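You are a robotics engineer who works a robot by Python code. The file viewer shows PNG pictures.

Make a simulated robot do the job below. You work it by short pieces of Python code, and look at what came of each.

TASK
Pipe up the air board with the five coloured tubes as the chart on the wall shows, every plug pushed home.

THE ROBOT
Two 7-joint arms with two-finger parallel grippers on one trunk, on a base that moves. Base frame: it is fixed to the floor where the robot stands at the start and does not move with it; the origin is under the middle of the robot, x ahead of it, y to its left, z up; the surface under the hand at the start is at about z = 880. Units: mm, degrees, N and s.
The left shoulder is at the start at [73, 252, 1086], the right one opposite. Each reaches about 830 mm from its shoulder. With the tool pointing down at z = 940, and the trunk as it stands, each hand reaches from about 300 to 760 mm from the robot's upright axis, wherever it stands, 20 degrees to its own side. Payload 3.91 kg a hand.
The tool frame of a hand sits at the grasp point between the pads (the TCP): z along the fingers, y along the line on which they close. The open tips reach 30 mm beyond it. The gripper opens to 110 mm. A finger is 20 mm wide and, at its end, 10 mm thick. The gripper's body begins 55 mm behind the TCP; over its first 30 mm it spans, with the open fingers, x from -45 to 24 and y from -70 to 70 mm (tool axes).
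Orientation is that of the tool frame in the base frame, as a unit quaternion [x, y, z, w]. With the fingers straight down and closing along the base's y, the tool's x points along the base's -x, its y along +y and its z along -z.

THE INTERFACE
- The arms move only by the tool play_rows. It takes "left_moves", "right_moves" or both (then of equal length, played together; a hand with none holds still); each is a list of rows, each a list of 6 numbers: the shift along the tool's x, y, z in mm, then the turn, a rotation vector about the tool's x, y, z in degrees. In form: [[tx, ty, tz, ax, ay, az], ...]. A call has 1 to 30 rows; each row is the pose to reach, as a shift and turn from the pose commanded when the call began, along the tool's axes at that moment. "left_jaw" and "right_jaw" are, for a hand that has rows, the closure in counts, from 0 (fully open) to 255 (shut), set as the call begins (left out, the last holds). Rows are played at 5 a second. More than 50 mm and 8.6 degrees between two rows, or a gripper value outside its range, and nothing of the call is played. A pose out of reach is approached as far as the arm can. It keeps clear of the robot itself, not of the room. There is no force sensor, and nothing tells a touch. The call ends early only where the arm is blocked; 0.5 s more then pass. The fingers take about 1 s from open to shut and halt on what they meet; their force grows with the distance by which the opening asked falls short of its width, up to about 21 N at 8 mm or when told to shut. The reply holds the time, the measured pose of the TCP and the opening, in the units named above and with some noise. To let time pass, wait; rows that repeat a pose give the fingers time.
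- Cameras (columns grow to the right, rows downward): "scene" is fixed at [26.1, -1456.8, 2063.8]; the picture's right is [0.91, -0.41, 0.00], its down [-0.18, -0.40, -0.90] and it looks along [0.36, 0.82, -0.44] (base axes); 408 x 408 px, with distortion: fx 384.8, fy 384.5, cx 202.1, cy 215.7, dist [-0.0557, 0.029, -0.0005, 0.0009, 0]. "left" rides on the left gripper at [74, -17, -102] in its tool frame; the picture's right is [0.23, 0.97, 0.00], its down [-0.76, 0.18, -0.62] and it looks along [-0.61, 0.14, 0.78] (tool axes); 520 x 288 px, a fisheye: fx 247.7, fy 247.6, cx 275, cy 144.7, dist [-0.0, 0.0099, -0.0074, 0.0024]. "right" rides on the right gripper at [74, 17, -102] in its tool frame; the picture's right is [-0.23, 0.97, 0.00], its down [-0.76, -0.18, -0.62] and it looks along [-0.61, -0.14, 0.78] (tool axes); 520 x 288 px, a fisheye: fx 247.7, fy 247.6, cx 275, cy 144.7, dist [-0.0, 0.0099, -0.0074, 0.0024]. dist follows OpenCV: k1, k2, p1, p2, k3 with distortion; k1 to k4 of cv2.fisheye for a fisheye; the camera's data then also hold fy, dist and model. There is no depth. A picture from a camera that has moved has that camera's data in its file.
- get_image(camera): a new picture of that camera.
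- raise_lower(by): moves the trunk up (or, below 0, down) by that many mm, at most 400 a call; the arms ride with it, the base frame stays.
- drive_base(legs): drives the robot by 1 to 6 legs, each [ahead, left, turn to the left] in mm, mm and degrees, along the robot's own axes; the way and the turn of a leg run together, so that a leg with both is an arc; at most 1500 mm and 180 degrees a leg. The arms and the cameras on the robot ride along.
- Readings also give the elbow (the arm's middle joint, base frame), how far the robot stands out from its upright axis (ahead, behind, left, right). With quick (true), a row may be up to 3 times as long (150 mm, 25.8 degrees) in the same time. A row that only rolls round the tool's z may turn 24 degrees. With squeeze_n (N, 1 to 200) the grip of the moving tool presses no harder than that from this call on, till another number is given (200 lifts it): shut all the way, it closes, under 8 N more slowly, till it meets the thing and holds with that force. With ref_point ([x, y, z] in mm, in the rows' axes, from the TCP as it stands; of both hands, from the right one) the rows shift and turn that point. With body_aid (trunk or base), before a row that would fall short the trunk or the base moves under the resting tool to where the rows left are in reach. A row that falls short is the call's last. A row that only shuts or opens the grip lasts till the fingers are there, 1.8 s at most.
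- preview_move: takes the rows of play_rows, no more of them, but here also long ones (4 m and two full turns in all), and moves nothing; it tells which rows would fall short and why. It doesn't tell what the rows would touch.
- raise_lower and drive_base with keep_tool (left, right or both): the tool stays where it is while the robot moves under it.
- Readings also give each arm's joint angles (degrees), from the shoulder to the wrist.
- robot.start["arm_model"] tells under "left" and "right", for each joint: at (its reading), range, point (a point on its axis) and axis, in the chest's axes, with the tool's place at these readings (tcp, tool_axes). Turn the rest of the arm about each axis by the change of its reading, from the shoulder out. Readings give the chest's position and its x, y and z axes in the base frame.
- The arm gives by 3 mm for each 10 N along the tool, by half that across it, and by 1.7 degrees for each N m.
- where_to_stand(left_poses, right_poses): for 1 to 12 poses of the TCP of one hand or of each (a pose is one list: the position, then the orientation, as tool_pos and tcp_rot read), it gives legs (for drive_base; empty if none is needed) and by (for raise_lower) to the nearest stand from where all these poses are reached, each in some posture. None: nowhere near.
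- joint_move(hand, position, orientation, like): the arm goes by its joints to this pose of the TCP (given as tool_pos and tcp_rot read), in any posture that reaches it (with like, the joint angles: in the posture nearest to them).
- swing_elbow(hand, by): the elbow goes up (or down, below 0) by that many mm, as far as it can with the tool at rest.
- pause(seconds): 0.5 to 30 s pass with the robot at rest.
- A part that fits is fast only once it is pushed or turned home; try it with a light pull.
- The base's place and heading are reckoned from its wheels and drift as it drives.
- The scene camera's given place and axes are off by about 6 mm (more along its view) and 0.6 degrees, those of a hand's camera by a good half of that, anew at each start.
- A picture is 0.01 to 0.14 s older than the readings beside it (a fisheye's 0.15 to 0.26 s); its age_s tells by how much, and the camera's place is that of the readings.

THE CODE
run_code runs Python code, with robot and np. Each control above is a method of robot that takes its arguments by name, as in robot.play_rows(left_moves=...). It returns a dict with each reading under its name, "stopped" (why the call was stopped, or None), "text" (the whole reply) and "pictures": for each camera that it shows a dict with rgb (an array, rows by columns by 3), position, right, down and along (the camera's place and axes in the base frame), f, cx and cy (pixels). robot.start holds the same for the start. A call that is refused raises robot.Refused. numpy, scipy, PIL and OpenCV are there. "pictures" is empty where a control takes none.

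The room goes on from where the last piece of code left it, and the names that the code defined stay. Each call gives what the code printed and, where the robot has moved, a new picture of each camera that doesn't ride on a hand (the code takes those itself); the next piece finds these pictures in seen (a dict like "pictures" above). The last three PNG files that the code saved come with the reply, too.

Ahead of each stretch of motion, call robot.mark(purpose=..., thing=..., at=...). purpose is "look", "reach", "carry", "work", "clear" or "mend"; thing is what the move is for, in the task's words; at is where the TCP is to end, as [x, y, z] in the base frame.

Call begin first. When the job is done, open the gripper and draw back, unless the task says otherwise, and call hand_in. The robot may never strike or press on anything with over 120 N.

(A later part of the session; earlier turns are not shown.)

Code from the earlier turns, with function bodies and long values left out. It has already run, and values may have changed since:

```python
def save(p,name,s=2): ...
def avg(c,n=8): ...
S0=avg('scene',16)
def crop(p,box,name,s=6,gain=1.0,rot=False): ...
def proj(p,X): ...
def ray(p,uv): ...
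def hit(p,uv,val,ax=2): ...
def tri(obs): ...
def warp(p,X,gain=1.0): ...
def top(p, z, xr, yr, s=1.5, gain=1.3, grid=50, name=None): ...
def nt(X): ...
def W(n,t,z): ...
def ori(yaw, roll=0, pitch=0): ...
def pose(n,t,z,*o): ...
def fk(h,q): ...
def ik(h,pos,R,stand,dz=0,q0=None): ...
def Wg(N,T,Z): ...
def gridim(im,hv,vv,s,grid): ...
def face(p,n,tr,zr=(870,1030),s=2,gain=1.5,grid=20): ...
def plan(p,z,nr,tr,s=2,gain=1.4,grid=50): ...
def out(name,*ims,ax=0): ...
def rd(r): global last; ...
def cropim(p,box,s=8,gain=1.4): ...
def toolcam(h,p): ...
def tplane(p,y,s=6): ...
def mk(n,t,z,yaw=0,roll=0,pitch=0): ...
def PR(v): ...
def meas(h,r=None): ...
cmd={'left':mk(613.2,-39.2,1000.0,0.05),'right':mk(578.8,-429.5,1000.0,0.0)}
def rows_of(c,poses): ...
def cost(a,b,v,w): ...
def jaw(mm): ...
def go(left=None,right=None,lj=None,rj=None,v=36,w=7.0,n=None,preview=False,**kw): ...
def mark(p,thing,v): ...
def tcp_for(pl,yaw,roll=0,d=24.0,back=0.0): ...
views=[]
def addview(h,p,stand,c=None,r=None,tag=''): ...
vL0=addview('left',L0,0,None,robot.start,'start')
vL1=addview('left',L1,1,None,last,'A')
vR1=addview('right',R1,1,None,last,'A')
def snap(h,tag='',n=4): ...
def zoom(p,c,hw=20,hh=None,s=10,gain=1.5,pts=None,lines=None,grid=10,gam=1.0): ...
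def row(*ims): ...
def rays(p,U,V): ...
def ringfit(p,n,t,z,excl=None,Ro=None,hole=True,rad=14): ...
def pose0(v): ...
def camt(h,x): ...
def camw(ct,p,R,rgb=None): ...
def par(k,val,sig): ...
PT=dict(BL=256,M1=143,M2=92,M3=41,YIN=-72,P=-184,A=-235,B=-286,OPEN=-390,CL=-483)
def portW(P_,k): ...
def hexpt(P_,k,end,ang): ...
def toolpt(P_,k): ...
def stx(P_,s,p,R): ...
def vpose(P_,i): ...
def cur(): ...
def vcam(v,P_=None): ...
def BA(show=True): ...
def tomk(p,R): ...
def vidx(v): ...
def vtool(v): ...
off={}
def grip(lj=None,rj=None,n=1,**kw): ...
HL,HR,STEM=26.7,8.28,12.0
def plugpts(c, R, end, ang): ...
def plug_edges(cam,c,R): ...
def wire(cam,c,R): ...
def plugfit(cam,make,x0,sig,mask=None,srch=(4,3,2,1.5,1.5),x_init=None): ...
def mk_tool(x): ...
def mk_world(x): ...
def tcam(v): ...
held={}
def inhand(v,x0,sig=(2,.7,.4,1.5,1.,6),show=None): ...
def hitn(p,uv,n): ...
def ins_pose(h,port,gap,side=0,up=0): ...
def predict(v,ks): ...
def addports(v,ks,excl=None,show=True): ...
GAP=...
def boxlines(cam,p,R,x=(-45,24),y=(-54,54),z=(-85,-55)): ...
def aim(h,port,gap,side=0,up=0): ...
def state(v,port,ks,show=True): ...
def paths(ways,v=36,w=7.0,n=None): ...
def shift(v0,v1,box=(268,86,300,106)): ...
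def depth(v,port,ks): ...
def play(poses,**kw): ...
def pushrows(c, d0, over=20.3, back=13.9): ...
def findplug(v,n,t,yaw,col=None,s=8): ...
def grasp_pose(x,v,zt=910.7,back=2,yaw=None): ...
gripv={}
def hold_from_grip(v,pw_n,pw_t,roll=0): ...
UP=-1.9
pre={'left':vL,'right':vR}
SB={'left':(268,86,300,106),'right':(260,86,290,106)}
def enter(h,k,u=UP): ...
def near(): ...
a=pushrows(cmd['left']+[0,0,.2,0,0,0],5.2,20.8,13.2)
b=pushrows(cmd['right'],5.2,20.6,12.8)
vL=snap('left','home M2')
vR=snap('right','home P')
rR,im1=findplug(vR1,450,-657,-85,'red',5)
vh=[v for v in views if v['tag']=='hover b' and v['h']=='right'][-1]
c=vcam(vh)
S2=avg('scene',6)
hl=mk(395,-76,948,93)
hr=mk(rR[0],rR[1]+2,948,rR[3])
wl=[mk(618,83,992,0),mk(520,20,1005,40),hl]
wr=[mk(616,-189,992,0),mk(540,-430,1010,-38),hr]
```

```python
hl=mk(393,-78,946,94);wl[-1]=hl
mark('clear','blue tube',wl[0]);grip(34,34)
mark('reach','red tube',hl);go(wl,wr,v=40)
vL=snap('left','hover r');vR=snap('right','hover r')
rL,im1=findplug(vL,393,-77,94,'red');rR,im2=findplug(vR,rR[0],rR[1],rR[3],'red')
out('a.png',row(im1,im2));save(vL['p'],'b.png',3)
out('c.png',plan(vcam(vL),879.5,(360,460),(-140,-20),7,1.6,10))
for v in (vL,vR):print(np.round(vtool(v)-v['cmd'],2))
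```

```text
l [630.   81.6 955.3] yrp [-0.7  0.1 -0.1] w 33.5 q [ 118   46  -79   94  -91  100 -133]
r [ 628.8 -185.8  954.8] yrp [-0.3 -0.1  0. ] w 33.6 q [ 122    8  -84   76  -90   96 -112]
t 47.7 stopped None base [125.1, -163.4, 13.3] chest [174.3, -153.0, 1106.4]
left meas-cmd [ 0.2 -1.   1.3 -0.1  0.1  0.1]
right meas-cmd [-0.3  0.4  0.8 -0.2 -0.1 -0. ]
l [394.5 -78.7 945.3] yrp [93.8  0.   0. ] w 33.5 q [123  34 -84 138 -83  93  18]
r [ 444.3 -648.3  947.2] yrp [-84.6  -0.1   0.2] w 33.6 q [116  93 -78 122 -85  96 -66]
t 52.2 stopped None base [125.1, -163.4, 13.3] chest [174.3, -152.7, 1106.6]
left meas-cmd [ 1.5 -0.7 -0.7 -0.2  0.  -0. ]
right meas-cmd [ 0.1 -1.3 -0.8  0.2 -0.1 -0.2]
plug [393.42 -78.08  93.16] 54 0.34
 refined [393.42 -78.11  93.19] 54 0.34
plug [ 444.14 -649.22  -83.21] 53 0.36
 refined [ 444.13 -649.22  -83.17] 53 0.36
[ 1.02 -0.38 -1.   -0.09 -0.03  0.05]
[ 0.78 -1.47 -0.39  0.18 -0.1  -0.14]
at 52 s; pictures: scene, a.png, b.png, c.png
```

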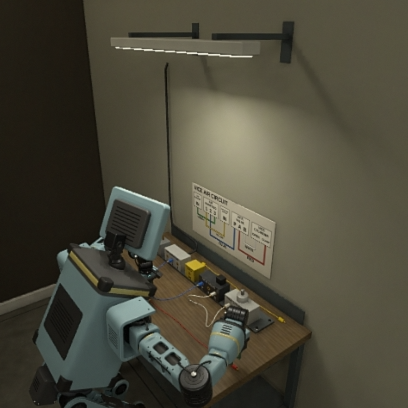

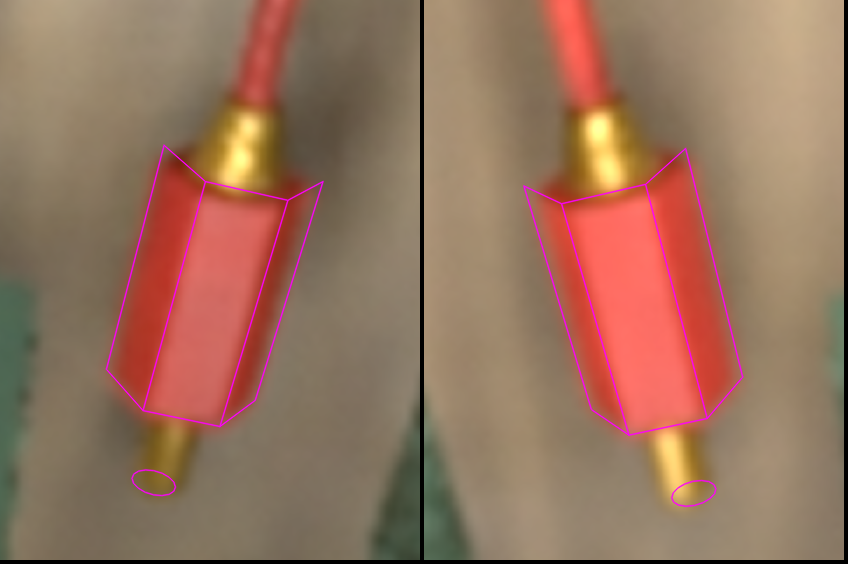

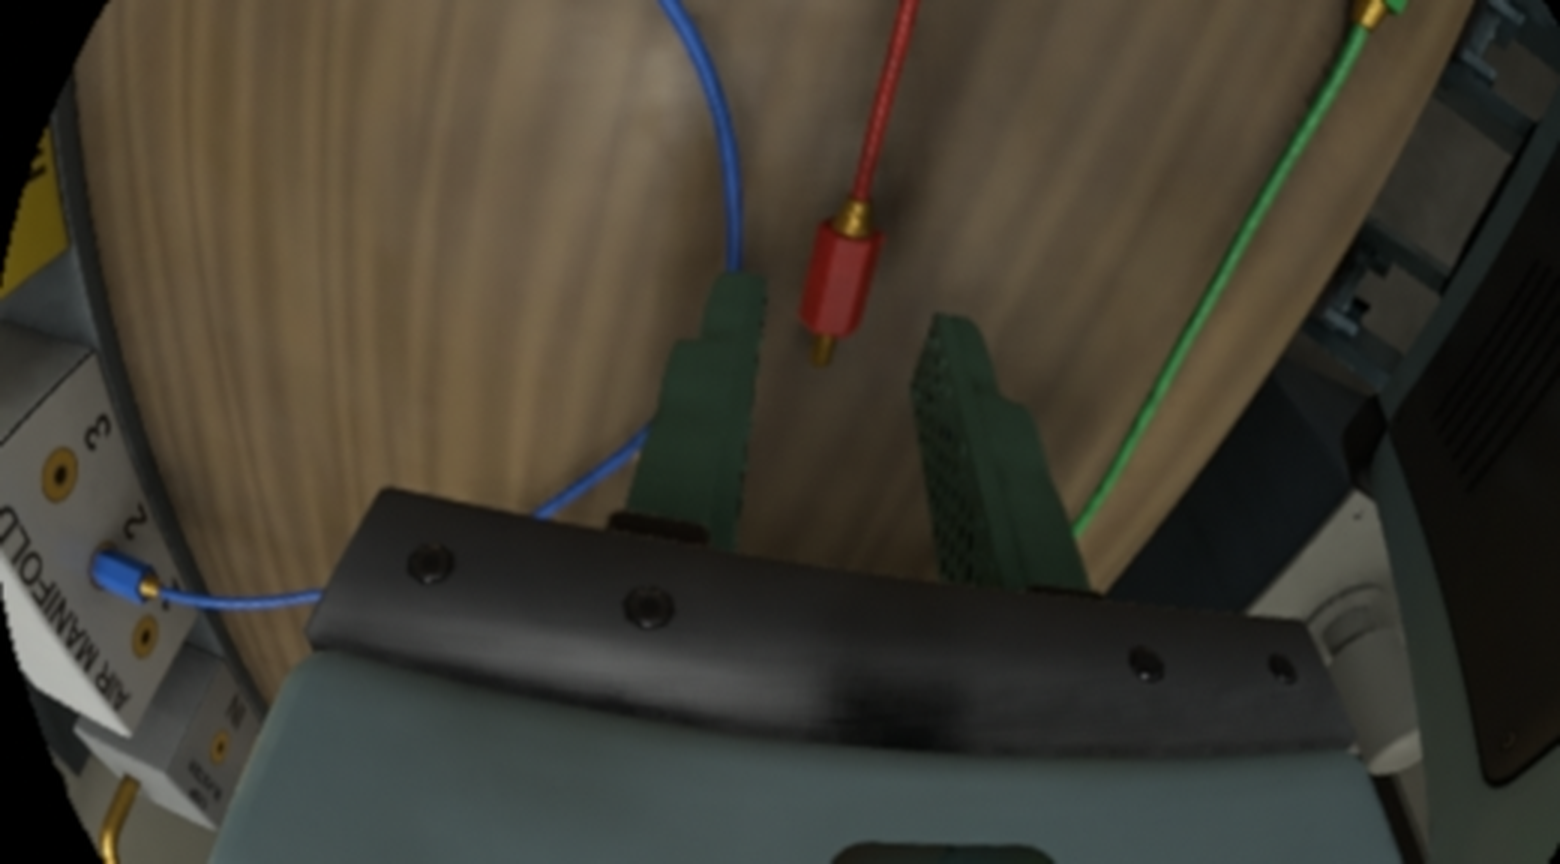

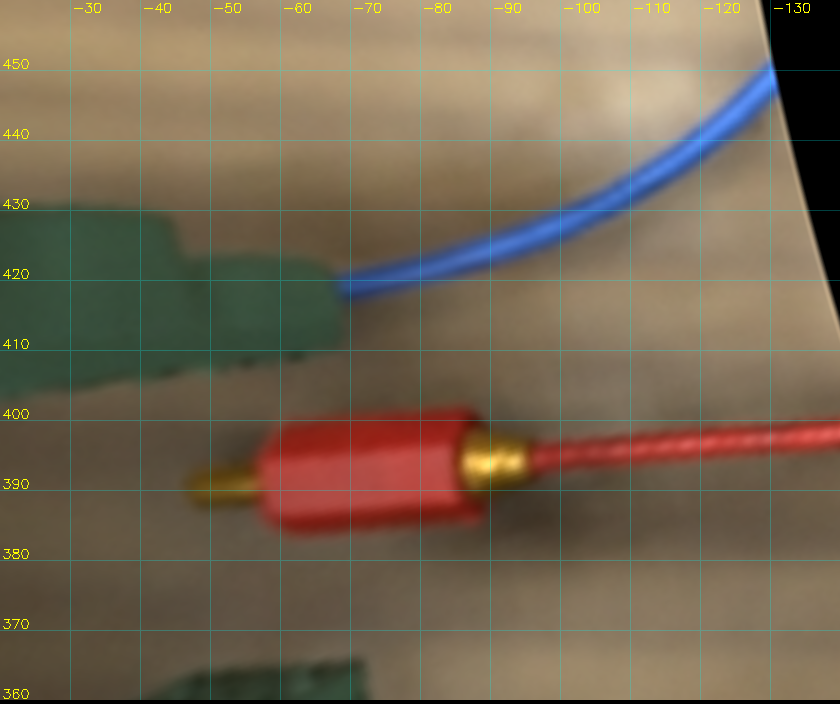

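```python
gl=grasp_pose(rL,vL,yaw=94.0);gr=grasp_pose(rR,vR,yaw=-84);print(gl,gr)
mark('reach','red tube',gl)
DW=0;go([gl],[gr],lj=23.5,rj=28,n=6);DW=1
grip(0,0)
vL=snap('left','grip r');vR=snap('right','grip r')
ims=[]
for v,x in ((vL,rL),(vR,rR)):
    print(np.round(vtool(v)-v['cmd'],2))
    held[v['h']],im=hold_from_grip(v,x[0],x[1]);ims.append(im);gripv[v['h']]=v
out('a.png',row(*ims));save(vL['p'],'b.png',2)
```

```text
[392.8413388  -79.83506158 911.20067861  94.           0.
   0.        ] [ 443.37355474 -646.20096199  910.89696235  -84.            0.
    0.        ]
l [393.1 -81.  911.7] yrp [93.8  0.   0. ] w 23.8 q [119  34 -88 139 -89  92  19]
r [ 443.  -646.3  911.2] yrp [-84.2   0.    0.2] w 27.7 q [112  94 -81 123 -89  90 -66]
t 53.6 stopped None base [125.1, -163.4, 13.3] chest [174.2, -152.8, 1106.6]
left meas-cmd [ 0.3 -1.2  0.5 -0.2  0.  -0. ]
right meas-cmd [-0.4 -0.1  0.3 -0.2  0.  -0.2]
l [393.1 -81.1 911.7] yrp [93.8 -0.1  0.1] w 14.8 q [119  34 -88 139 -89  92  19]
r [ 442.9 -646.2  911.1] yrp [-84.2  -0.1   0.2] w 14.6 q [112  94 -81 123 -89  90 -66]
t 54.4 stopped None base [125.1, -163.4, 13.3] chest [174.3, -152.7, 1106.6]
left meas-cmd [ 0.3 -1.3  0.5 -0.2 -0.1 -0.1]
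right meas-cmd [-0.5 -0.   0.2 -0.2 -0.1 -0.2]
[-0.69 -0.59 -0.01 -0.1  -0.04  0.  ]
prior [-2.22 -1.4  27.73]
left in hand [-2.860e+00  2.800e-01  2.773e+01  2.800e-01  2.000e-02  3.290e+00] 32 0.29
[-0.42 -0.67  0.43 -0.17 -0.11 -0.21]
prior [-2.55  0.98 27.85]
right in hand [-3.850e+00 -5.700e-01  2.785e+01 -1.000e-01 -2.000e-02  7.600e-01] 36 0.31
at 54 s; pictures: scene, a.png, b.png
```

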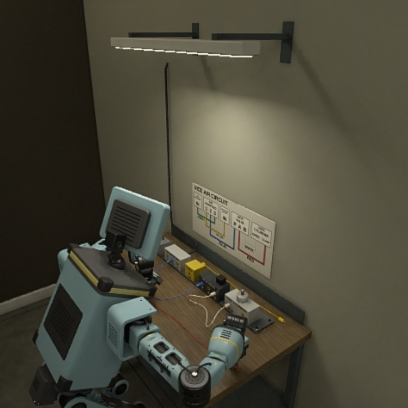

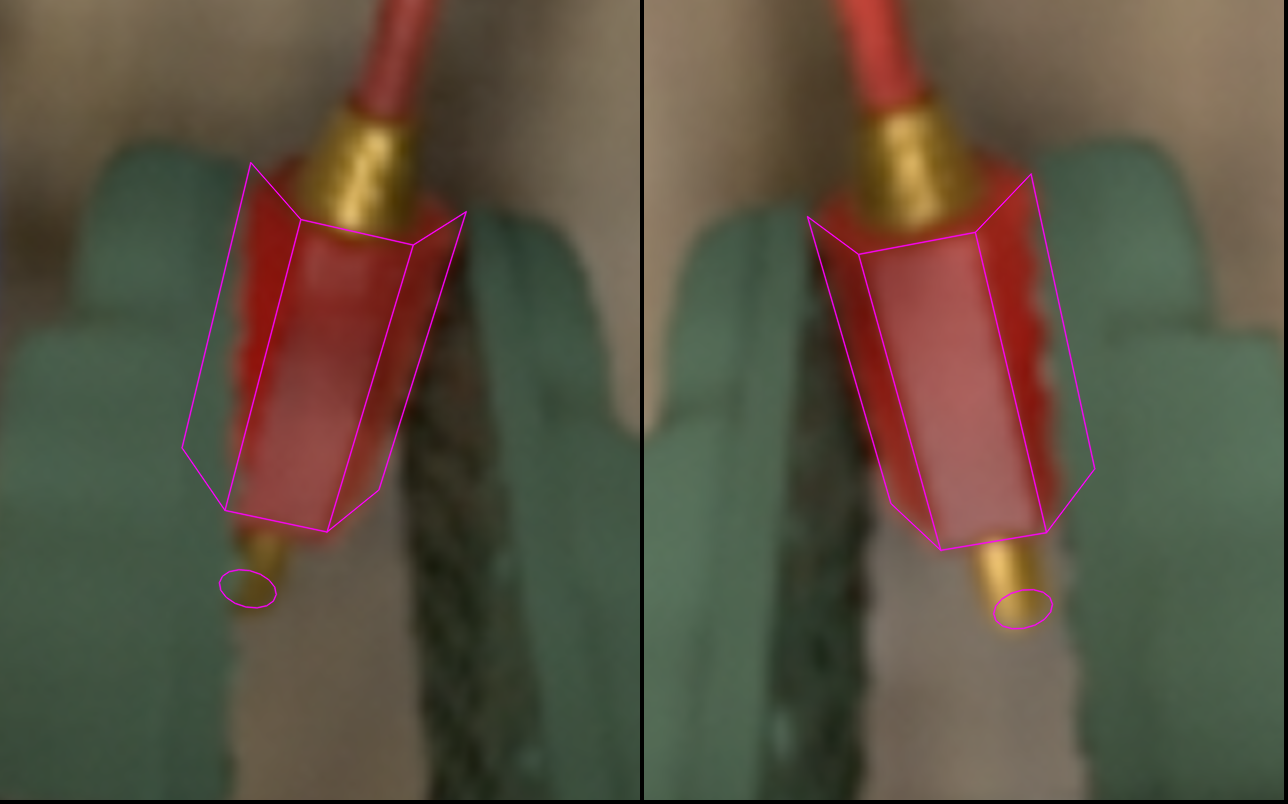

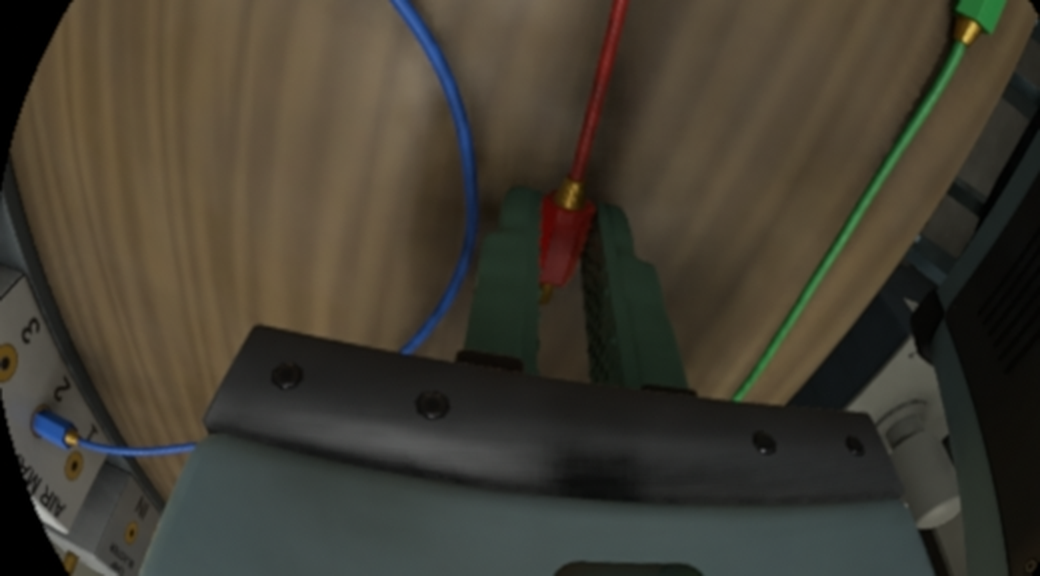

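```python
held['left'][0]=-3.5
UP=-2.1
off['left']=np.array([-.3,0,-.2,0,0,0]);off['right']=np.array([-.5,-.8,0,0,0,0])
pl=aim('left','A',12,-8,UP);pr=aim('right','CL',12,6,UP)
wl=[mk(396,-88,945,86),mk(450,-150,1015,52),mk(565,-230,1015,10),pl]
wr=[mk(446,-640,942,-77),mk(480,-585,1005,-48),mk(565,-495,1010,-10),pr]
go(wl,wr,preview=True)
mark('carry','red tube',pl);go(wl,wr,v=32,w=6.5)
vL=snap('left','pre A');vR=snap('right','pre CL')
save(vL['p'],'a.png',3);save(vR['p'],'b.png',2)
print(shift(gripv['left'],vL),shift(gripv['right'],vR,(260,86,290,106)))
```

```text
19 rows: every row is in reach
l [ 602.4 -247.7  955.6] yrp [-0.5 -0.  -0.1] w 14.8 q [ 122    0  -85   73  -89   95 -108]
r [ 601.6 -476.5  954.8] yrp [-0.4 -0.  -0.2] w 15.3 q [ 118   52  -80  101  -89   99 -131]
t 58.6 stopped None base [125.1, -163.4, 13.3] chest [174.8, -153.4, 1108.6]
left meas-cmd [-0.3 -2.   0.8  0.  -0.   0.1]
right meas-cmd [ 0.3 -1.5  0.1 -0.2 -0.   0.2]
[0.01 0.02] [-0.13  0.09]
at 59 s; pictures: scene, a.png, b.png
```

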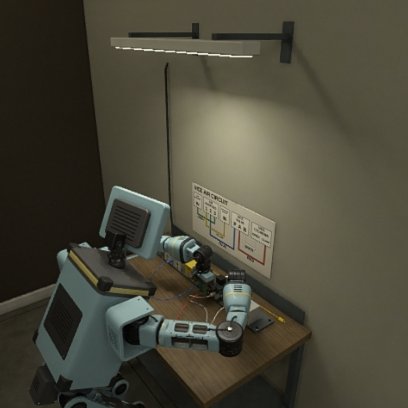

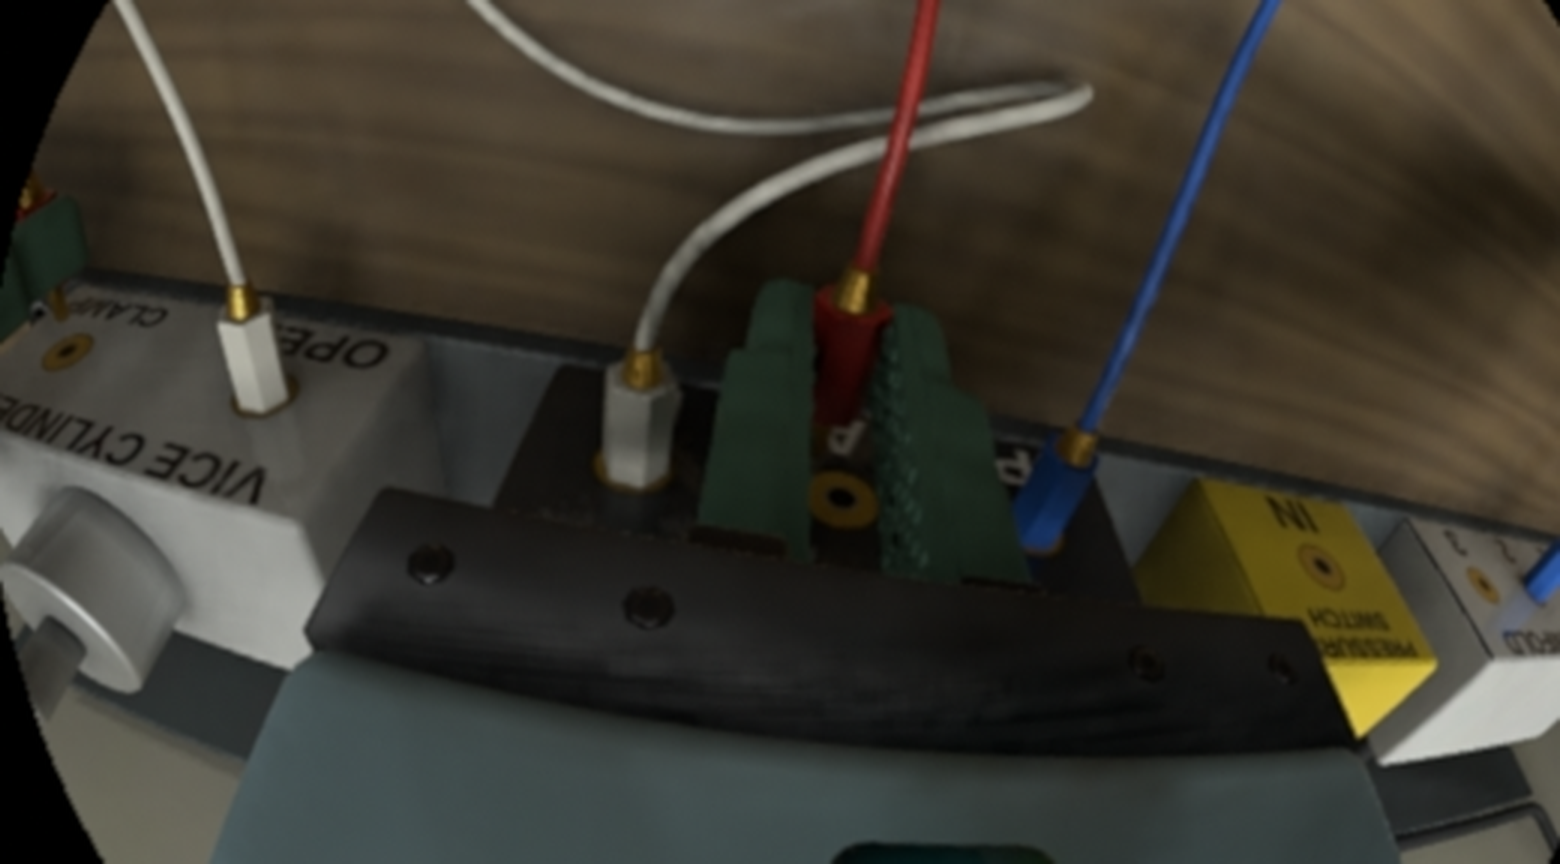

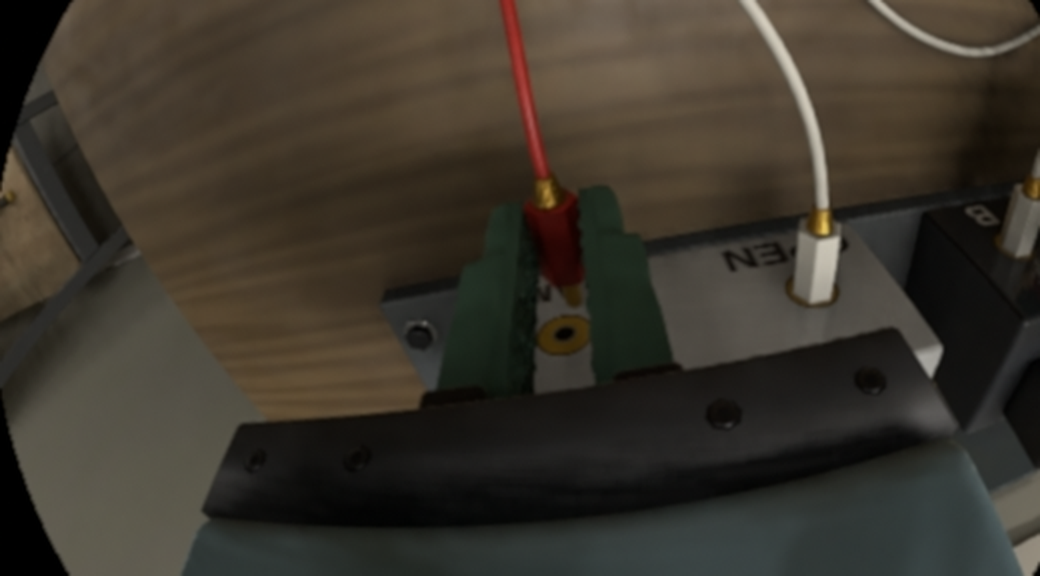

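```python
addports(vL,['YIN','M3','CL']);addports(vL,['A'],GAP['left']);addports(vR,['CL'],GAP['right'])
BA(False);print(np.round(cur()['board'],2))
for v in (vL,vR):off[v['h']]=vtool(v)-v['cmd'];print(np.round(off[v['h']],2))
pre={'left':vL,'right':vR}
x,im=inhand(vR,held['right'],sig=(2,.7,.05,1.5,1,8))
out('a.png',row(zoom(gripv['right']['p'],(280,125),35,50,8,gam=.7,gain=2,lines=wire(tcam(vR),*mk_tool(held['right'])),grid=0),zoom(vR['p'],(280,125),35,50,8,gam=.7,gain=2,lines=wire(tcam(vR),*mk_tool(held['right'])),grid=0)))
```

```text
left YIN [440.32 188.25] d [-0.36 -0.35] [11.36  2.93] 3.0
left M3 [494.19 194.44] d [-0.07 -0.36] [10.37  2.46] 2.4
left CL [ 21.91 116.58] d [0.46 0.42] [10.48  2.77] 2.6
left A [279.96 165.67] d [-0.52 -0.13] [9.52 3.31] 2.0
right CL [281.87 166.51] d [-1.05  0.53] [10.36  3.23] 4.0
[ 6.4484e+02 -3.0000e-01  9.2891e+02]
[-0.92 -1.62  0.44  0.04  0.03  0.11]
[ 0.34 -0.72 -0.1  -0.26  0.06  0.23]
right in hand [-3.6  -0.37 27.85  1.04 -0.34 -0.89] 30 0.27
at 59 s; pictures: a.png
```

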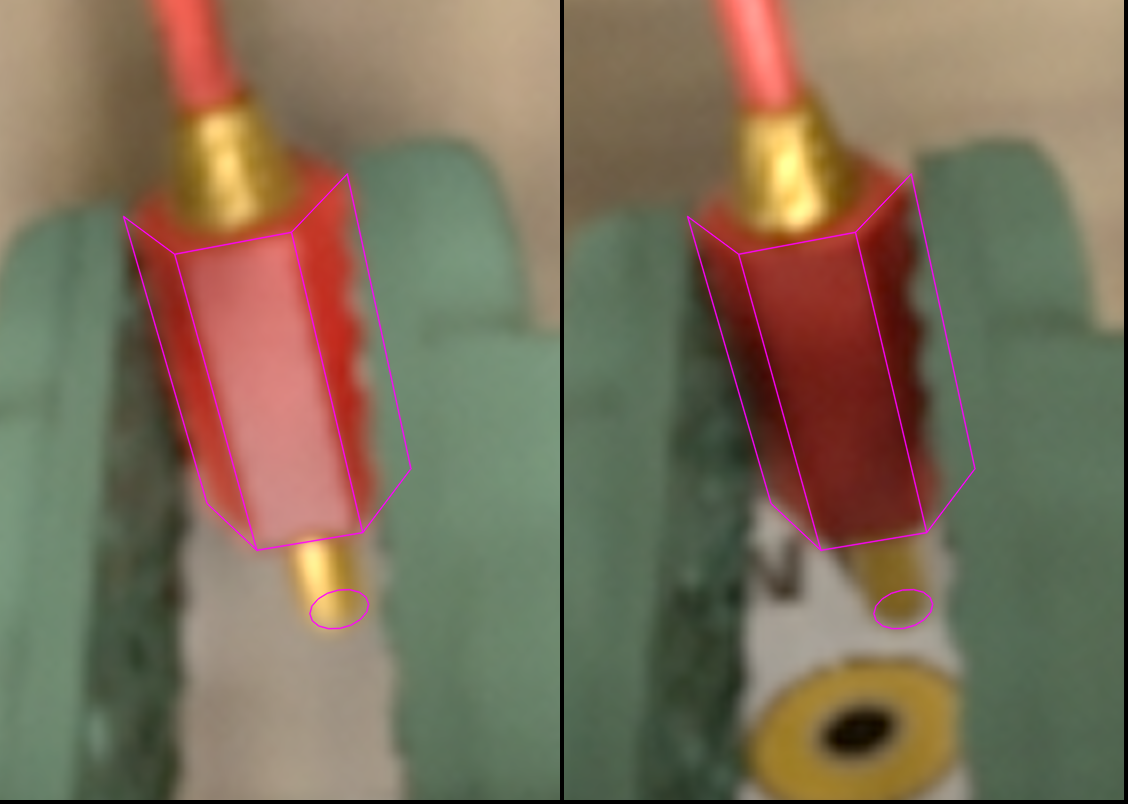

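```python
UP=926.5-cur()['board'][2]
off['right']=off['right']*[.5,1,1,1,1,1]
mark('work','red tube plugs into vice valve A and cylinder CLAMP',aim('left','A',-15.4,0,UP))
go(enter('left','A',UP),enter('right','CL',UP),n=8)
vL=snap('left','enter A');vR=snap('right','enter CL')
dL=depth(vL,'A',['YIN','M3','CL'])
addports(vR,['CL'],lambda U,V:(U<270)|(U>292)|(V<145)|((U>279)&(V<153)));dR=depth(vR,'CL',[])
for v in (vL,vR):print('slip',shift(pre[v['h']],v,SB[v['h']]))
near()
```

```text
l [ 621.4 -236.9  955. ] yrp [-0.7 -0.1  0. ] w 14.8 q [ 122    1  -85   70  -89   95 -112]
r [ 616.5 -482.3  955.5] yrp [ 0.2 -0.1  0.2] w 15.3 q [ 118   50  -80   96  -90   99 -134]
t 60.4 stopped None base [125.1, -163.4, 13.2] chest [174.3, -153.7, 1108.6]
left meas-cmd [ 0.1 -0.7  1.2 -0.1 -0.1 -0. ]
right meas-cmd [-2.1 -1.1  1.   0.4 -0.1 -0.2]
left tool-cmd [-1.11 -1.06  0.09 -0.06 -0.01 -0.05] tip-port (depth,left,up) [ 5.76  0.53 -2.82] depth if level 3.5
right CL [286.71 148.26] d [0.68 0.52] [10.57  3.  ] 2.4
right tool-cmd [-1.53 -1.04  0.38  0.27 -0.1  -0.22] tip-port (depth,left,up) [ 4.15 -0.28 -2.11] depth if level 2.47
slip [ 0.03 -0.32]
slip [0.01 0.01]
at 60 s; pictures: scene, a.png
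```

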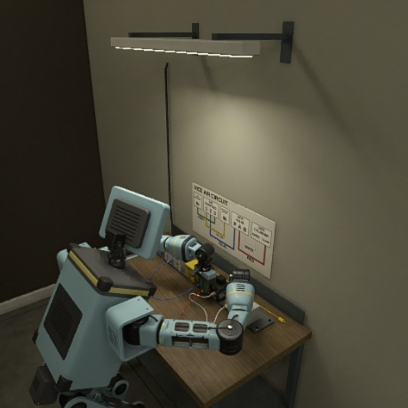

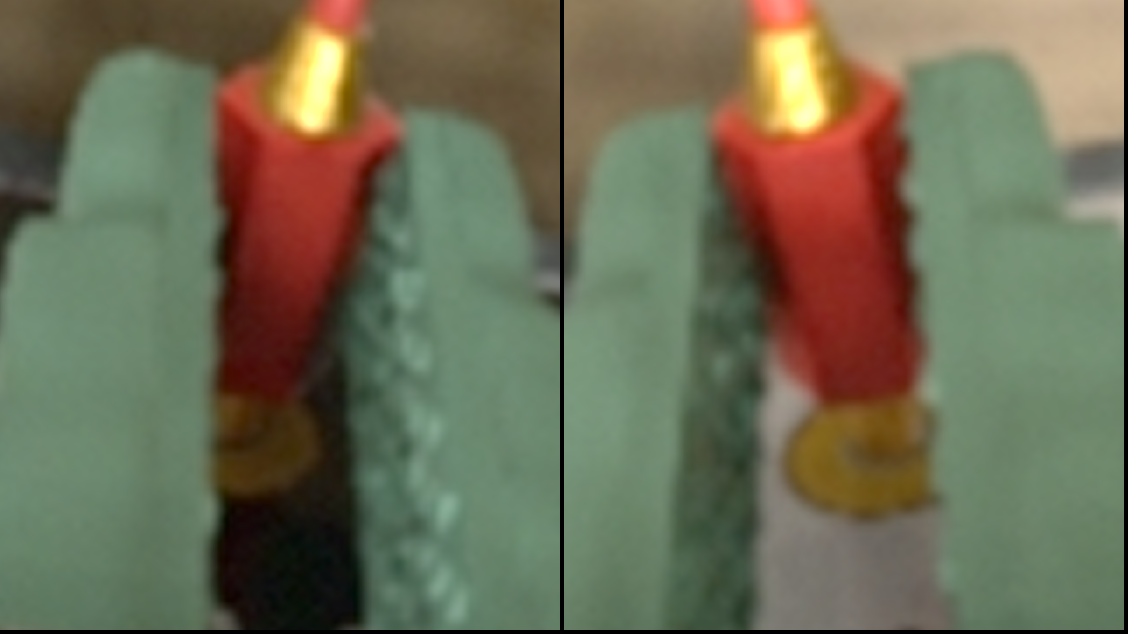

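```python
a=pushrows(cmd['left'],5.9,20.8,13.4);b=pushrows(cmd['right'],4.8,20.6,13.0);print(len(a),len(b))
play({'left':a,'right':b})
vL=snap('left','home A');vR=snap('right','home CL')
dL=depth(vL,'A',['YIN','M3']);dR=depth(vR,'CL',[])
for v in (vL,vR):print('slip',shift(pre[v['h']],v,SB[v['h']]))
near()
```

```text
11 11
l [ 628.9 -237.6  954.4] yrp [-0.8 -0.1  0.5] w 14.8 q [ 122    0  -85   67  -89   95 -114]
r [ 628.  -481.6  954.6] yrp [ 0.  -0.  -0.2] w 14.8 q [ 118   50  -80   94  -91   99 -135]
t 62.7 stopped None base [121.4, -162.8, 13.6] chest [175.0, -153.7, 1108.6]
left tool-cmd [-0.09 -1.56  0.27 -0.17 -0.07 -0.45] tip-port (depth,left,up) [14.08 -0.09 -2.86] depth if level 11.79
right tool-cmd [ 1.1  -0.87 -0.5   0.1  -0.05  0.25] tip-port (depth,left,up) [15.2  -0.2  -2.73] depth if level 13.02
slip [-0.04 -0.09]
slip [-0.01 -0.07]
at 63 s; pictures: scene, a.png
```

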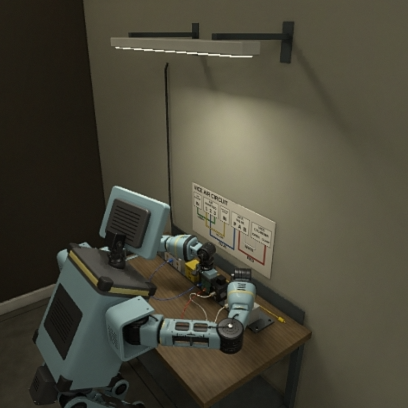

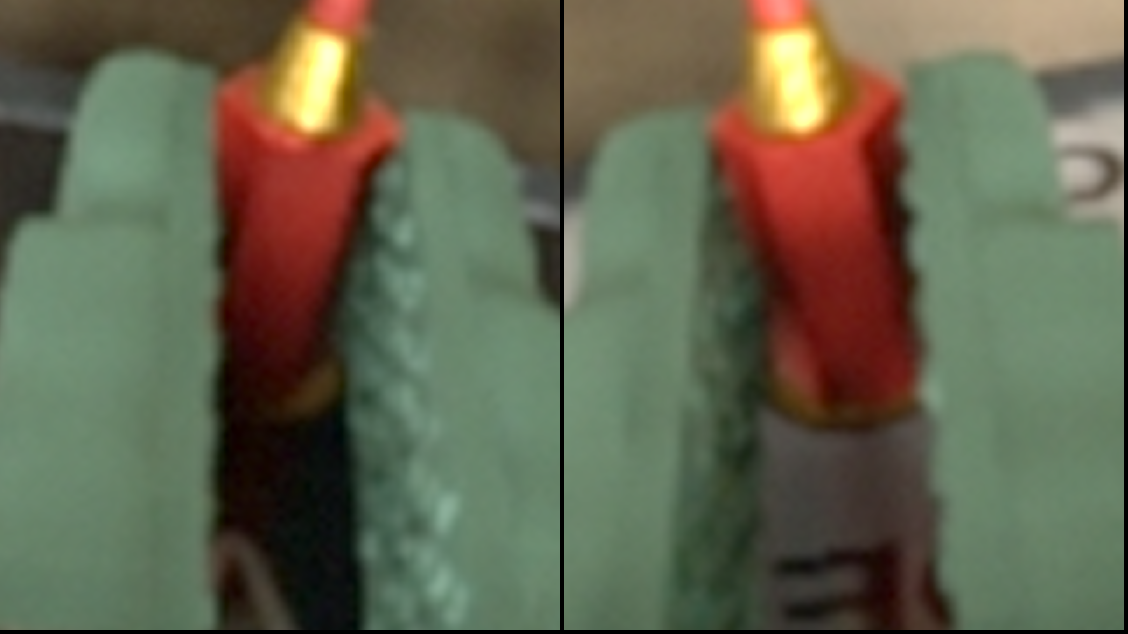

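```python
oL,oR=vL,vR
go([cmd['left']+[-1.5,0,0,0,0,0]],n=3)
vL=snap('left','pull A');vR=snap('right','pull CL')
dL=depth(vL,'A',['YIN','M3','CL']);dR=depth(vR,'CL',[])
print('face shift',shift(oL,vL,(272,141,289,180)),shift(oR,vR,(270,141,292,180)))
def ringover(v,port):
    cam=vcam(v);a=np.linspace(0,2*np.pi,65);c,R=mk_tool(held[v['h']])
    ring=proj(tcam(v),c+R.apply(np.stack([0*a+HL/2,10*np.cos(a),10*np.sin(a)],1)))
    return zoom(v['p'],(281,138),20,16,14,gain=3,gam=.7,grid=0,lines=[ring])
near()
hv={v['tag']:v for v in views}
out('b.png',row(*[zoom(hv[k]['p'],(281,138),16,16,14,gain=3.5,gam=.7,grid=5) for k in ('pull B','home M2','pull A')]),row(*[zoom(hv[k]['p'],(281,138),16,16,14,gain=3.5,gam=.7,grid=5) for k in ('pull OPEN','home P','pull CL')]))
```

```text
l [ 628.8 -237.6  954.3] yrp [-0.8 -0.2  0.1] w 14.8 q [ 122    0  -85   68  -90   95 -113]
r [ 628.  -481.6  954.6] yrp [ 0.   0.1 -0.2] w 14.8 q [ 118   50  -80   94  -91   99 -135]
t 63.6 stopped None base [121.2, -162.9, 13.5] chest [173.6, -152.9, 1108.3]
left meas-cmd [ 1.4 -1.4  0.5 -0.2 -0.2 -0.1]
left tool-cmd [ 1.89 -0.83 -0.03 -0.12 -0.16 -0.14] tip-port (depth,left,up) [14.72  0.64 -3.01] depth if level 12.31
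right tool-cmd [ 0.8  -0.78 -0.53  0.11  0.03  0.27] tip-port (depth,left,up) [14.95 -0.05 -2.75] depth if level 12.75
face shift [-0.07  0.17] [0.14 0.08]
at 64 s; pictures: scene, a.png, b.png
```

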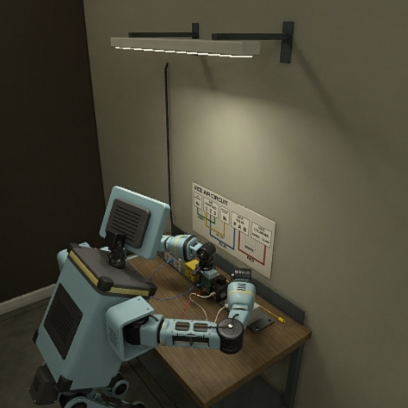

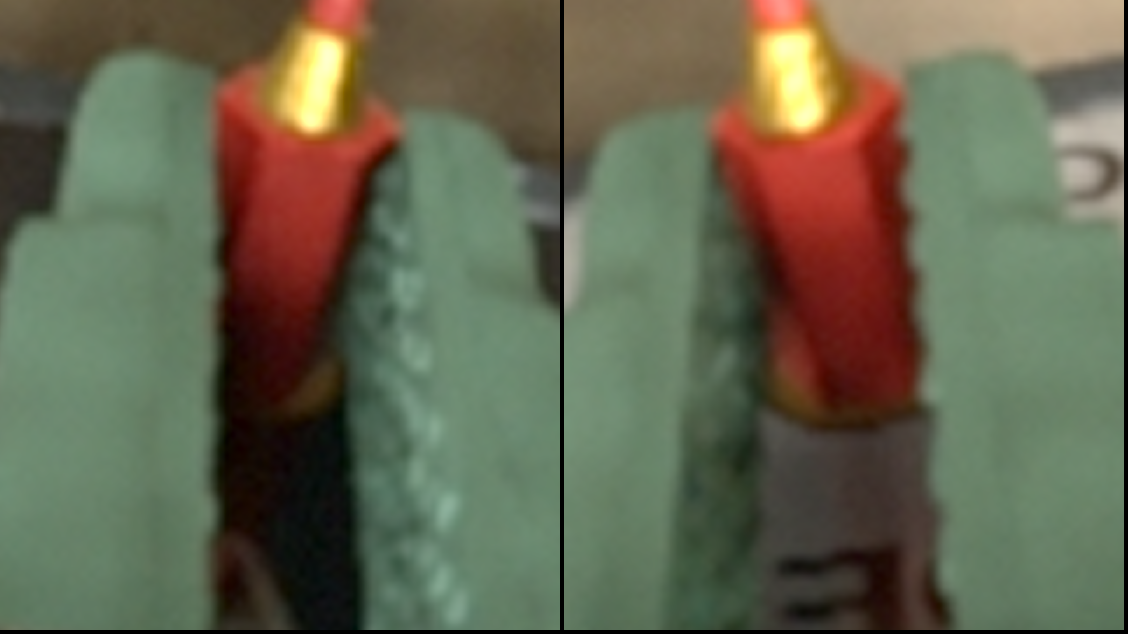

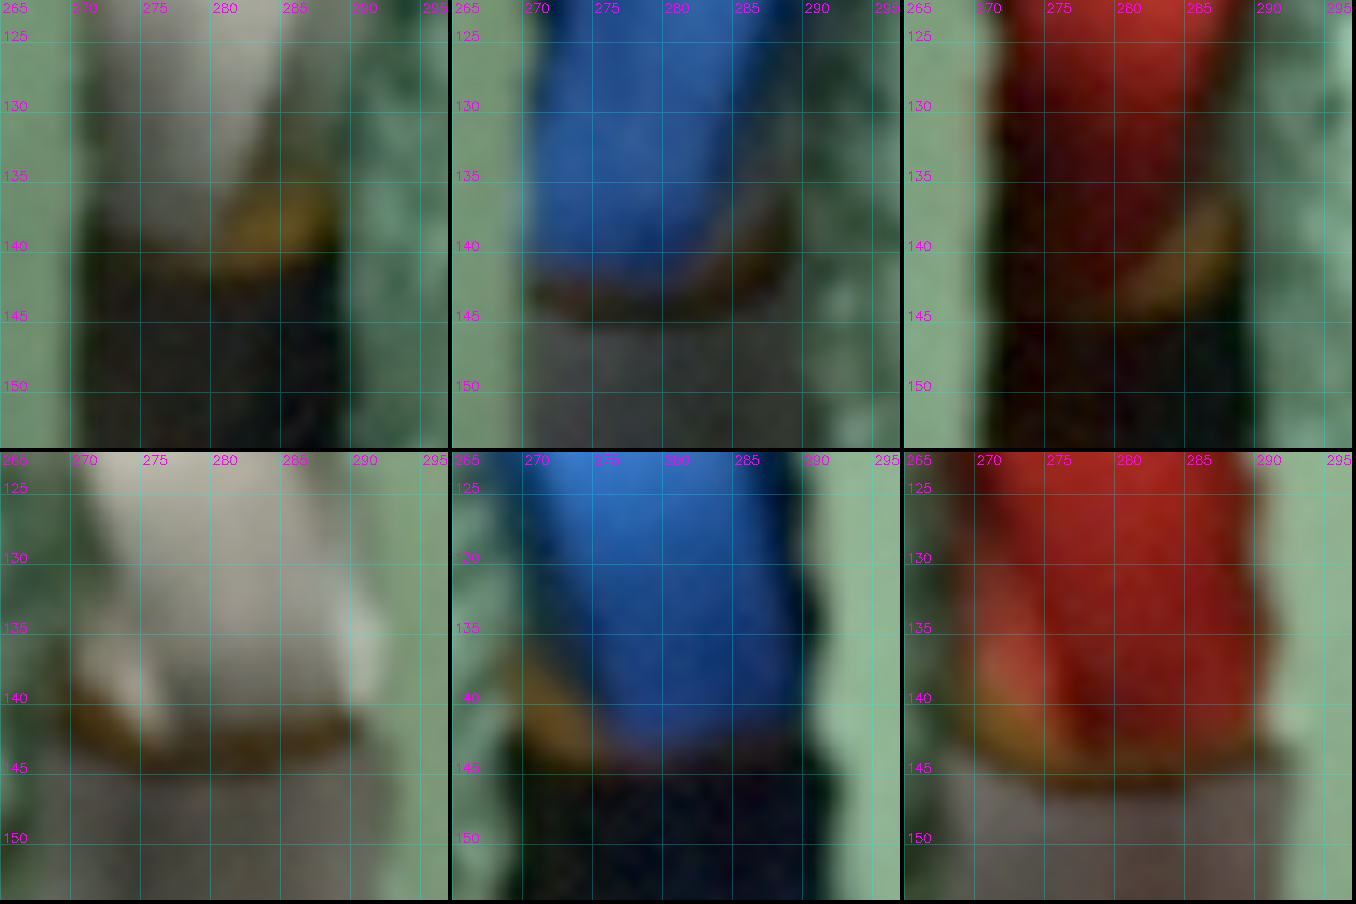

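```python
c4=vcam(views[4]);cL1=vcam(vL1);cB=vcam(hv['pre M2']);cA=vcam(hv['pre A']);cP=vcam(hv['pre P']);c10=vcam(views[10])
f=lambda q:np.array(q)/3-.33
print('manifold front top',hitn(c4,f((447,410)),644.9),'front bottom',hitn(c4,f((603,240)),644.9))
zt=hitn(c4,f((447,410)),644.9)[2]
print('manifold back top',nt(hit(c4,f((193,355)),zt)),'yellow back top',nt(hit(c4,f((138,166)),zt)),'yellow front top',nt(hit(c4,f((407,174)),zt)))
print('L1 yellow back',nt(hit(cL1,f((786,557)),zt)),'preM2 yellow',[np.round(nt(hit(cB,f(q),zt))) for q in [(65,457),(283,516),(152,622),(290,668)]])
print('plate back',nt(hit(c4,f((268,180)),889)),nt(hit(c4,f((288,275)),889)))
print('splash foot',[np.round(nt(hit(c4,f(q),877))) for q in [(152,175),(175,260),(198,345)]])
print('yellow plug',[np.round(nt(hit(c4,f(q),884)),1) for q in [(213,172),(220,218),(228,243)]])
# splash top edge from two views
for n in (835,840,845,850,855,860):print(n,[np.round(hitn(c4,f(q),n)[2]) for q in [(5,320),(50,420),(90,495)]],[np.round(hitn(cL1,f(q),n)[2]) for q in [(20,590),(130,635),(270,678)]],'foot',[np.round(hitn(cL1,f(q),n)[2]) for q in [(130,495),(280,540)]])
out('a.png',zoom(views[4]['p'],(60,130),60,100,5,gain=2,gam=.7,grid=20))
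out('b.png',zoom(S0,(275,310),45,40,11,gain=1.8,gam=.8))
```

```text
manifold front top [644.9          1.93692511 968.44833845] front bottom [644.9          1.3402195  898.41387789]
manifold back top [712.76958145   2.64076941 968.44833845] yellow back top [714.08287256 -38.33191428 968.44833845] yellow front top [645.78581723 -38.16200151 968.44833845]
L1 yellow back [685.37443969 -38.26759862 968.44833845] preM2 yellow [array([ 646., -115.,  968.]), array([644., -36., 968.]), array([ 716., -119.,  968.]), array([714., -60., 968.])]
plate back [766.51225848  -3.0208076  889.        ] [765.84614203  30.02717668 889.        ]
splash foot [array([853.,   1., 877.]), array([851.,  37., 877.]), array([852.,  78., 877.])]
yellow plug [array([801.5,  -3.2, 884. ]), array([802.9,  13.9, 884. ]), array([801.4,  23.4, 884. ])]
835 [np.float64(963.0), np.float64(962.0), np.float64(961.0)] [np.float64(977.0), np.float64(974.0), np.float64(968.0)] foot [np.float64(891.0), np.float64(890.0)]
840 [np.float64(961.0), np.float64(960.0), np.float64(959.0)] [np.float64(975.0), np.float64(972.0), np.float64(966.0)] foot [np.float64(887.0), np.float64(887.0)]
845 [np.float64(959.0), np.float64(958.0), np.float64(958.0)] [np.float64(973.0), np.float64(969.0), np.float64(964.0)] foot [np.float64(884.0), np.float64(883.0)]
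850 [np.float64(958.0), np.float64(957.0), np.float64(956.0)] [np.float64(971.0), np.float64(967.0), np.float64(962.0)] foot [np.float64(880.0), np.float64(880.0)]
855 [np.float64(956.0), np.float64(955.0), np.float64(954.0)] [np.float64(969.0), np.float64(965.0), np.float64(959.0)] foot [np.float64(877.0), np.float64(876.0)]
860 [np.float64(954.0), np.float64(953.0), np.float64(952.0)] [np.float64(967.0), np.float64(963.0), np.float64(957.0)] foot [np.float64(873.0), np.float64(872.0)]
at 64 s; pictures: a.png, b.png
```

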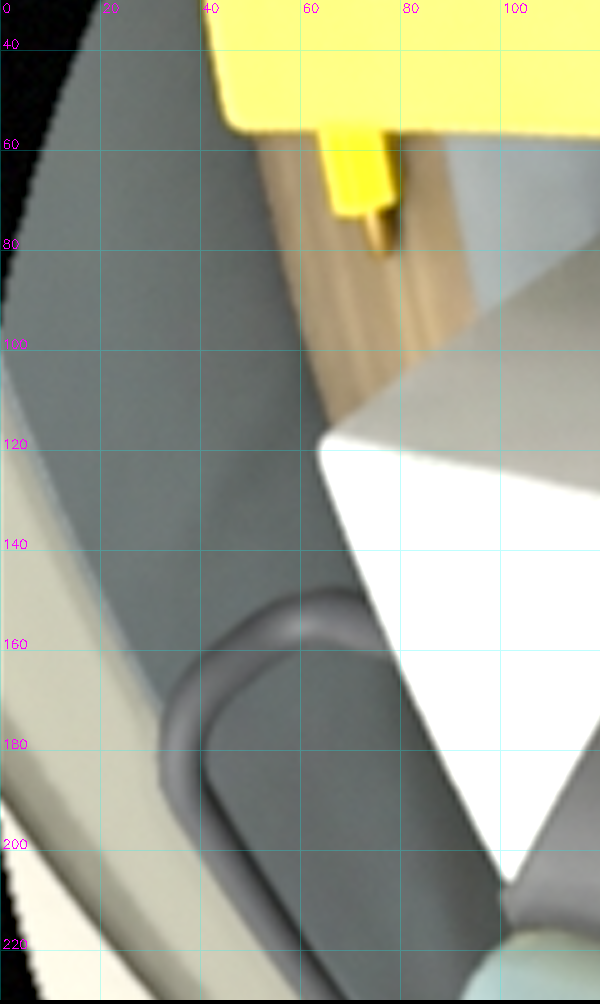

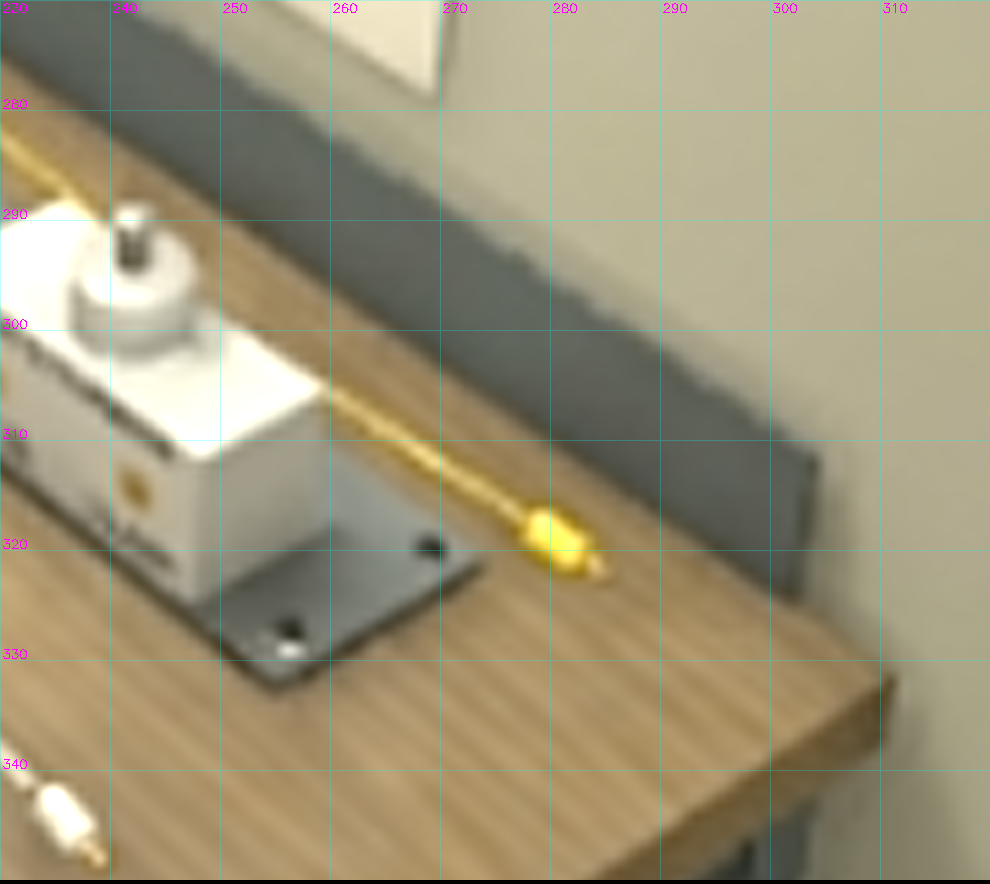

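```python
Sx=dict(S0);Sx['position']=S0['position']+W(10,-8,0)
X,e=tri([(Sx,(269.8,278.8)),(c0:=vcam(vL0),f((150,793)))]);print('chart corner',np.round(nt(X)),e)
for n in (860,870,880,890):
    print(n,np.round(hitn(Sx,(269.8,278.8),n)),np.round(hitn(c0,f((150,793)),n)),np.round(hitn(c4,f((117,720)),n)),np.round(hitn(Sx,(193,230.6),n)),np.round(hitn(cL1,f((10,688)),n)))
print('splash foot scene',np.round(nt(hit(Sx,(302.5,324.5),878))),'yellow R',np.round(nt(hit(Sx,(280.4,319.2),886))),np.round(nt(hit(Sx,(284.8,321.7),885))),np.round(nt(hit(Sx,(265,309),880))),'plate corner',np.round(nt(hit(Sx,(274,321.7),889))))
def posev(v):p,R=PR(v);return [*map(float,p),*map(float,R.as_quat())]
yl=tcp_for((801,0,887),90,-7,25,2);yr=tcp_for((801,-577,887),-88,7,25,2)
print(robot.where_to_stand(left_poses=[posev(yl),posev(mk(630,133,953))],right_poses=[posev(yr),posev(mk(630,-77,953))])['text'])
for st in [(82,-188,0),(130,-200,0),(150,-200,0)]:
    for h,v in (('left',yl),('right',yr),('left',mk(630,133,953)),('right',mk(630,-77,953)),('right',mk(600,-77,1020))):
        e,q,el=ik(h,*PR(v),st,10);print(st,h,round(e,1),np.round(q),np.round(el))
# trunk's front face against bench edge, seen by the hand cameras
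vr=[v for v in views if v['tag']=='hover r' and v['h']=='left'][-1]
print('bench edge',np.round(nt(hit(vcam(vr),f((1270,372)),877))),np.round(nt(hit(vcam(vr),f((1110,590)),877))))
for q in [(215,1085),(240,1045),(270,985)]:print([np.round(hit(S0,np.array(q)/3,y,1)) for y in (-130,-170)])
```

```text
chart corner [ 855. -439. 1006.] [array([ 0. , -0.2]), array([-0.1, -0.5])]
860 [ 860. -434. 1000.] [ 860. -444. 1006.] [ 860.  187. 1004.] [860. 181. 996.] [ 860. -427. 1024.]
870 [ 870. -426.  991.] [ 870. -456. 1003.] [ 870.  196. 1002.] [870. 195. 986.] [ 870. -439. 1022.]
880 [ 880. -417.  981.] [ 880. -468. 1001.] [ 880.  206. 1001.] [880. 209. 977.] [ 880. -450. 1019.]
890 [ 890. -408.  972.] [ 890. -481.  998.] [890. 215. 999.] [890. 223. 968.] [ 890. -461. 1017.]
splash foot scene [ 854. -654.  878.] yellow R [ 794. -575.  886.] [ 798. -598.  885.] [ 796. -478.  880.] plate corner [ 757. -571.  889.]
legs: [[75.0, 0.0, 0.0]]
by: 100.0
(82, -188, 0) left 0.0 [123.  13. -95.  39. -88.  82. -63.] [ 486.  108. 1106.]
(82, -188, 0) right 0.0 [121.  26. -91.  29. -90.  83. -89.] [ 466. -561. 1099.]
(82, -188, 0) left 0.0 [ 133.   53.  -99.   94.  -83.   90. -139.] [ 377.  310. 1140.]
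(82, -188, 0) right 0.0 [ 130.  -12.  -96.   53.  -78.   89. -116.] [ 471. -342. 1144.]
(82, -188, 0) right 0.0 [ 139.  -10.  -96.   60.  -70.   91. -111.] [ 463. -353. 1194.]
(130, -200, 0) left 0.0 [125.  25. -97.  64. -89.  81. -51.] [ 517.  166. 1115.]
(130, -200, 0) right 0.0 [120.  41. -88.  60. -93.  84. -73.] [ 474. -647. 1096.]
(130, -200, 0) left 0.0 [ 127.   61.  -90.  105.  -86.   94. -135.] [ 391.  327. 1118.]
(130, -200, 0) right 0.0 [ 131.  -10.  -96.   66.  -77.   87. -105.] [ 521. -366. 1153.]
(130, -200, 0) right 0.0 [ 140.   -9.  -94.   71.  -70.   90. -102.] [ 511. -372. 1201.]
(150, -200, 0) left 0.0 [125.  28. -97.  72. -90.  81. -47.] [ 529.  184. 1117.]
(150, -200, 0) right 0.0 [123.  45. -94.  68. -90.  82. -69.] [ 480. -666. 1106.]
(150, -200, 0) left 0.0 [ 128.   63.  -91.  110.  -85.   94. -133.] [ 399.  336. 1118.]
(150, -200, 0) right 0.0 [ 132.   -9.  -96.   71.  -77.   86. -101.] [ 542. -373. 1156.]
(150, -200, 0) right 0.0 [140.  -8. -93.  75. -70.  89. -98.] [ 531. -378. 1204.]
bench edge [255. -87. 877.] [254.  19. 877.]
[array([  -5., -130.,  772.]), array([  -4., -170.,  811.])]
[array([  40., -130.,  833.]), array([  39., -170.,  870.])]
[array([  95., -130.,  926.]), array([  93., -170.,  960.])]
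at 64 s; pictures: scene
```

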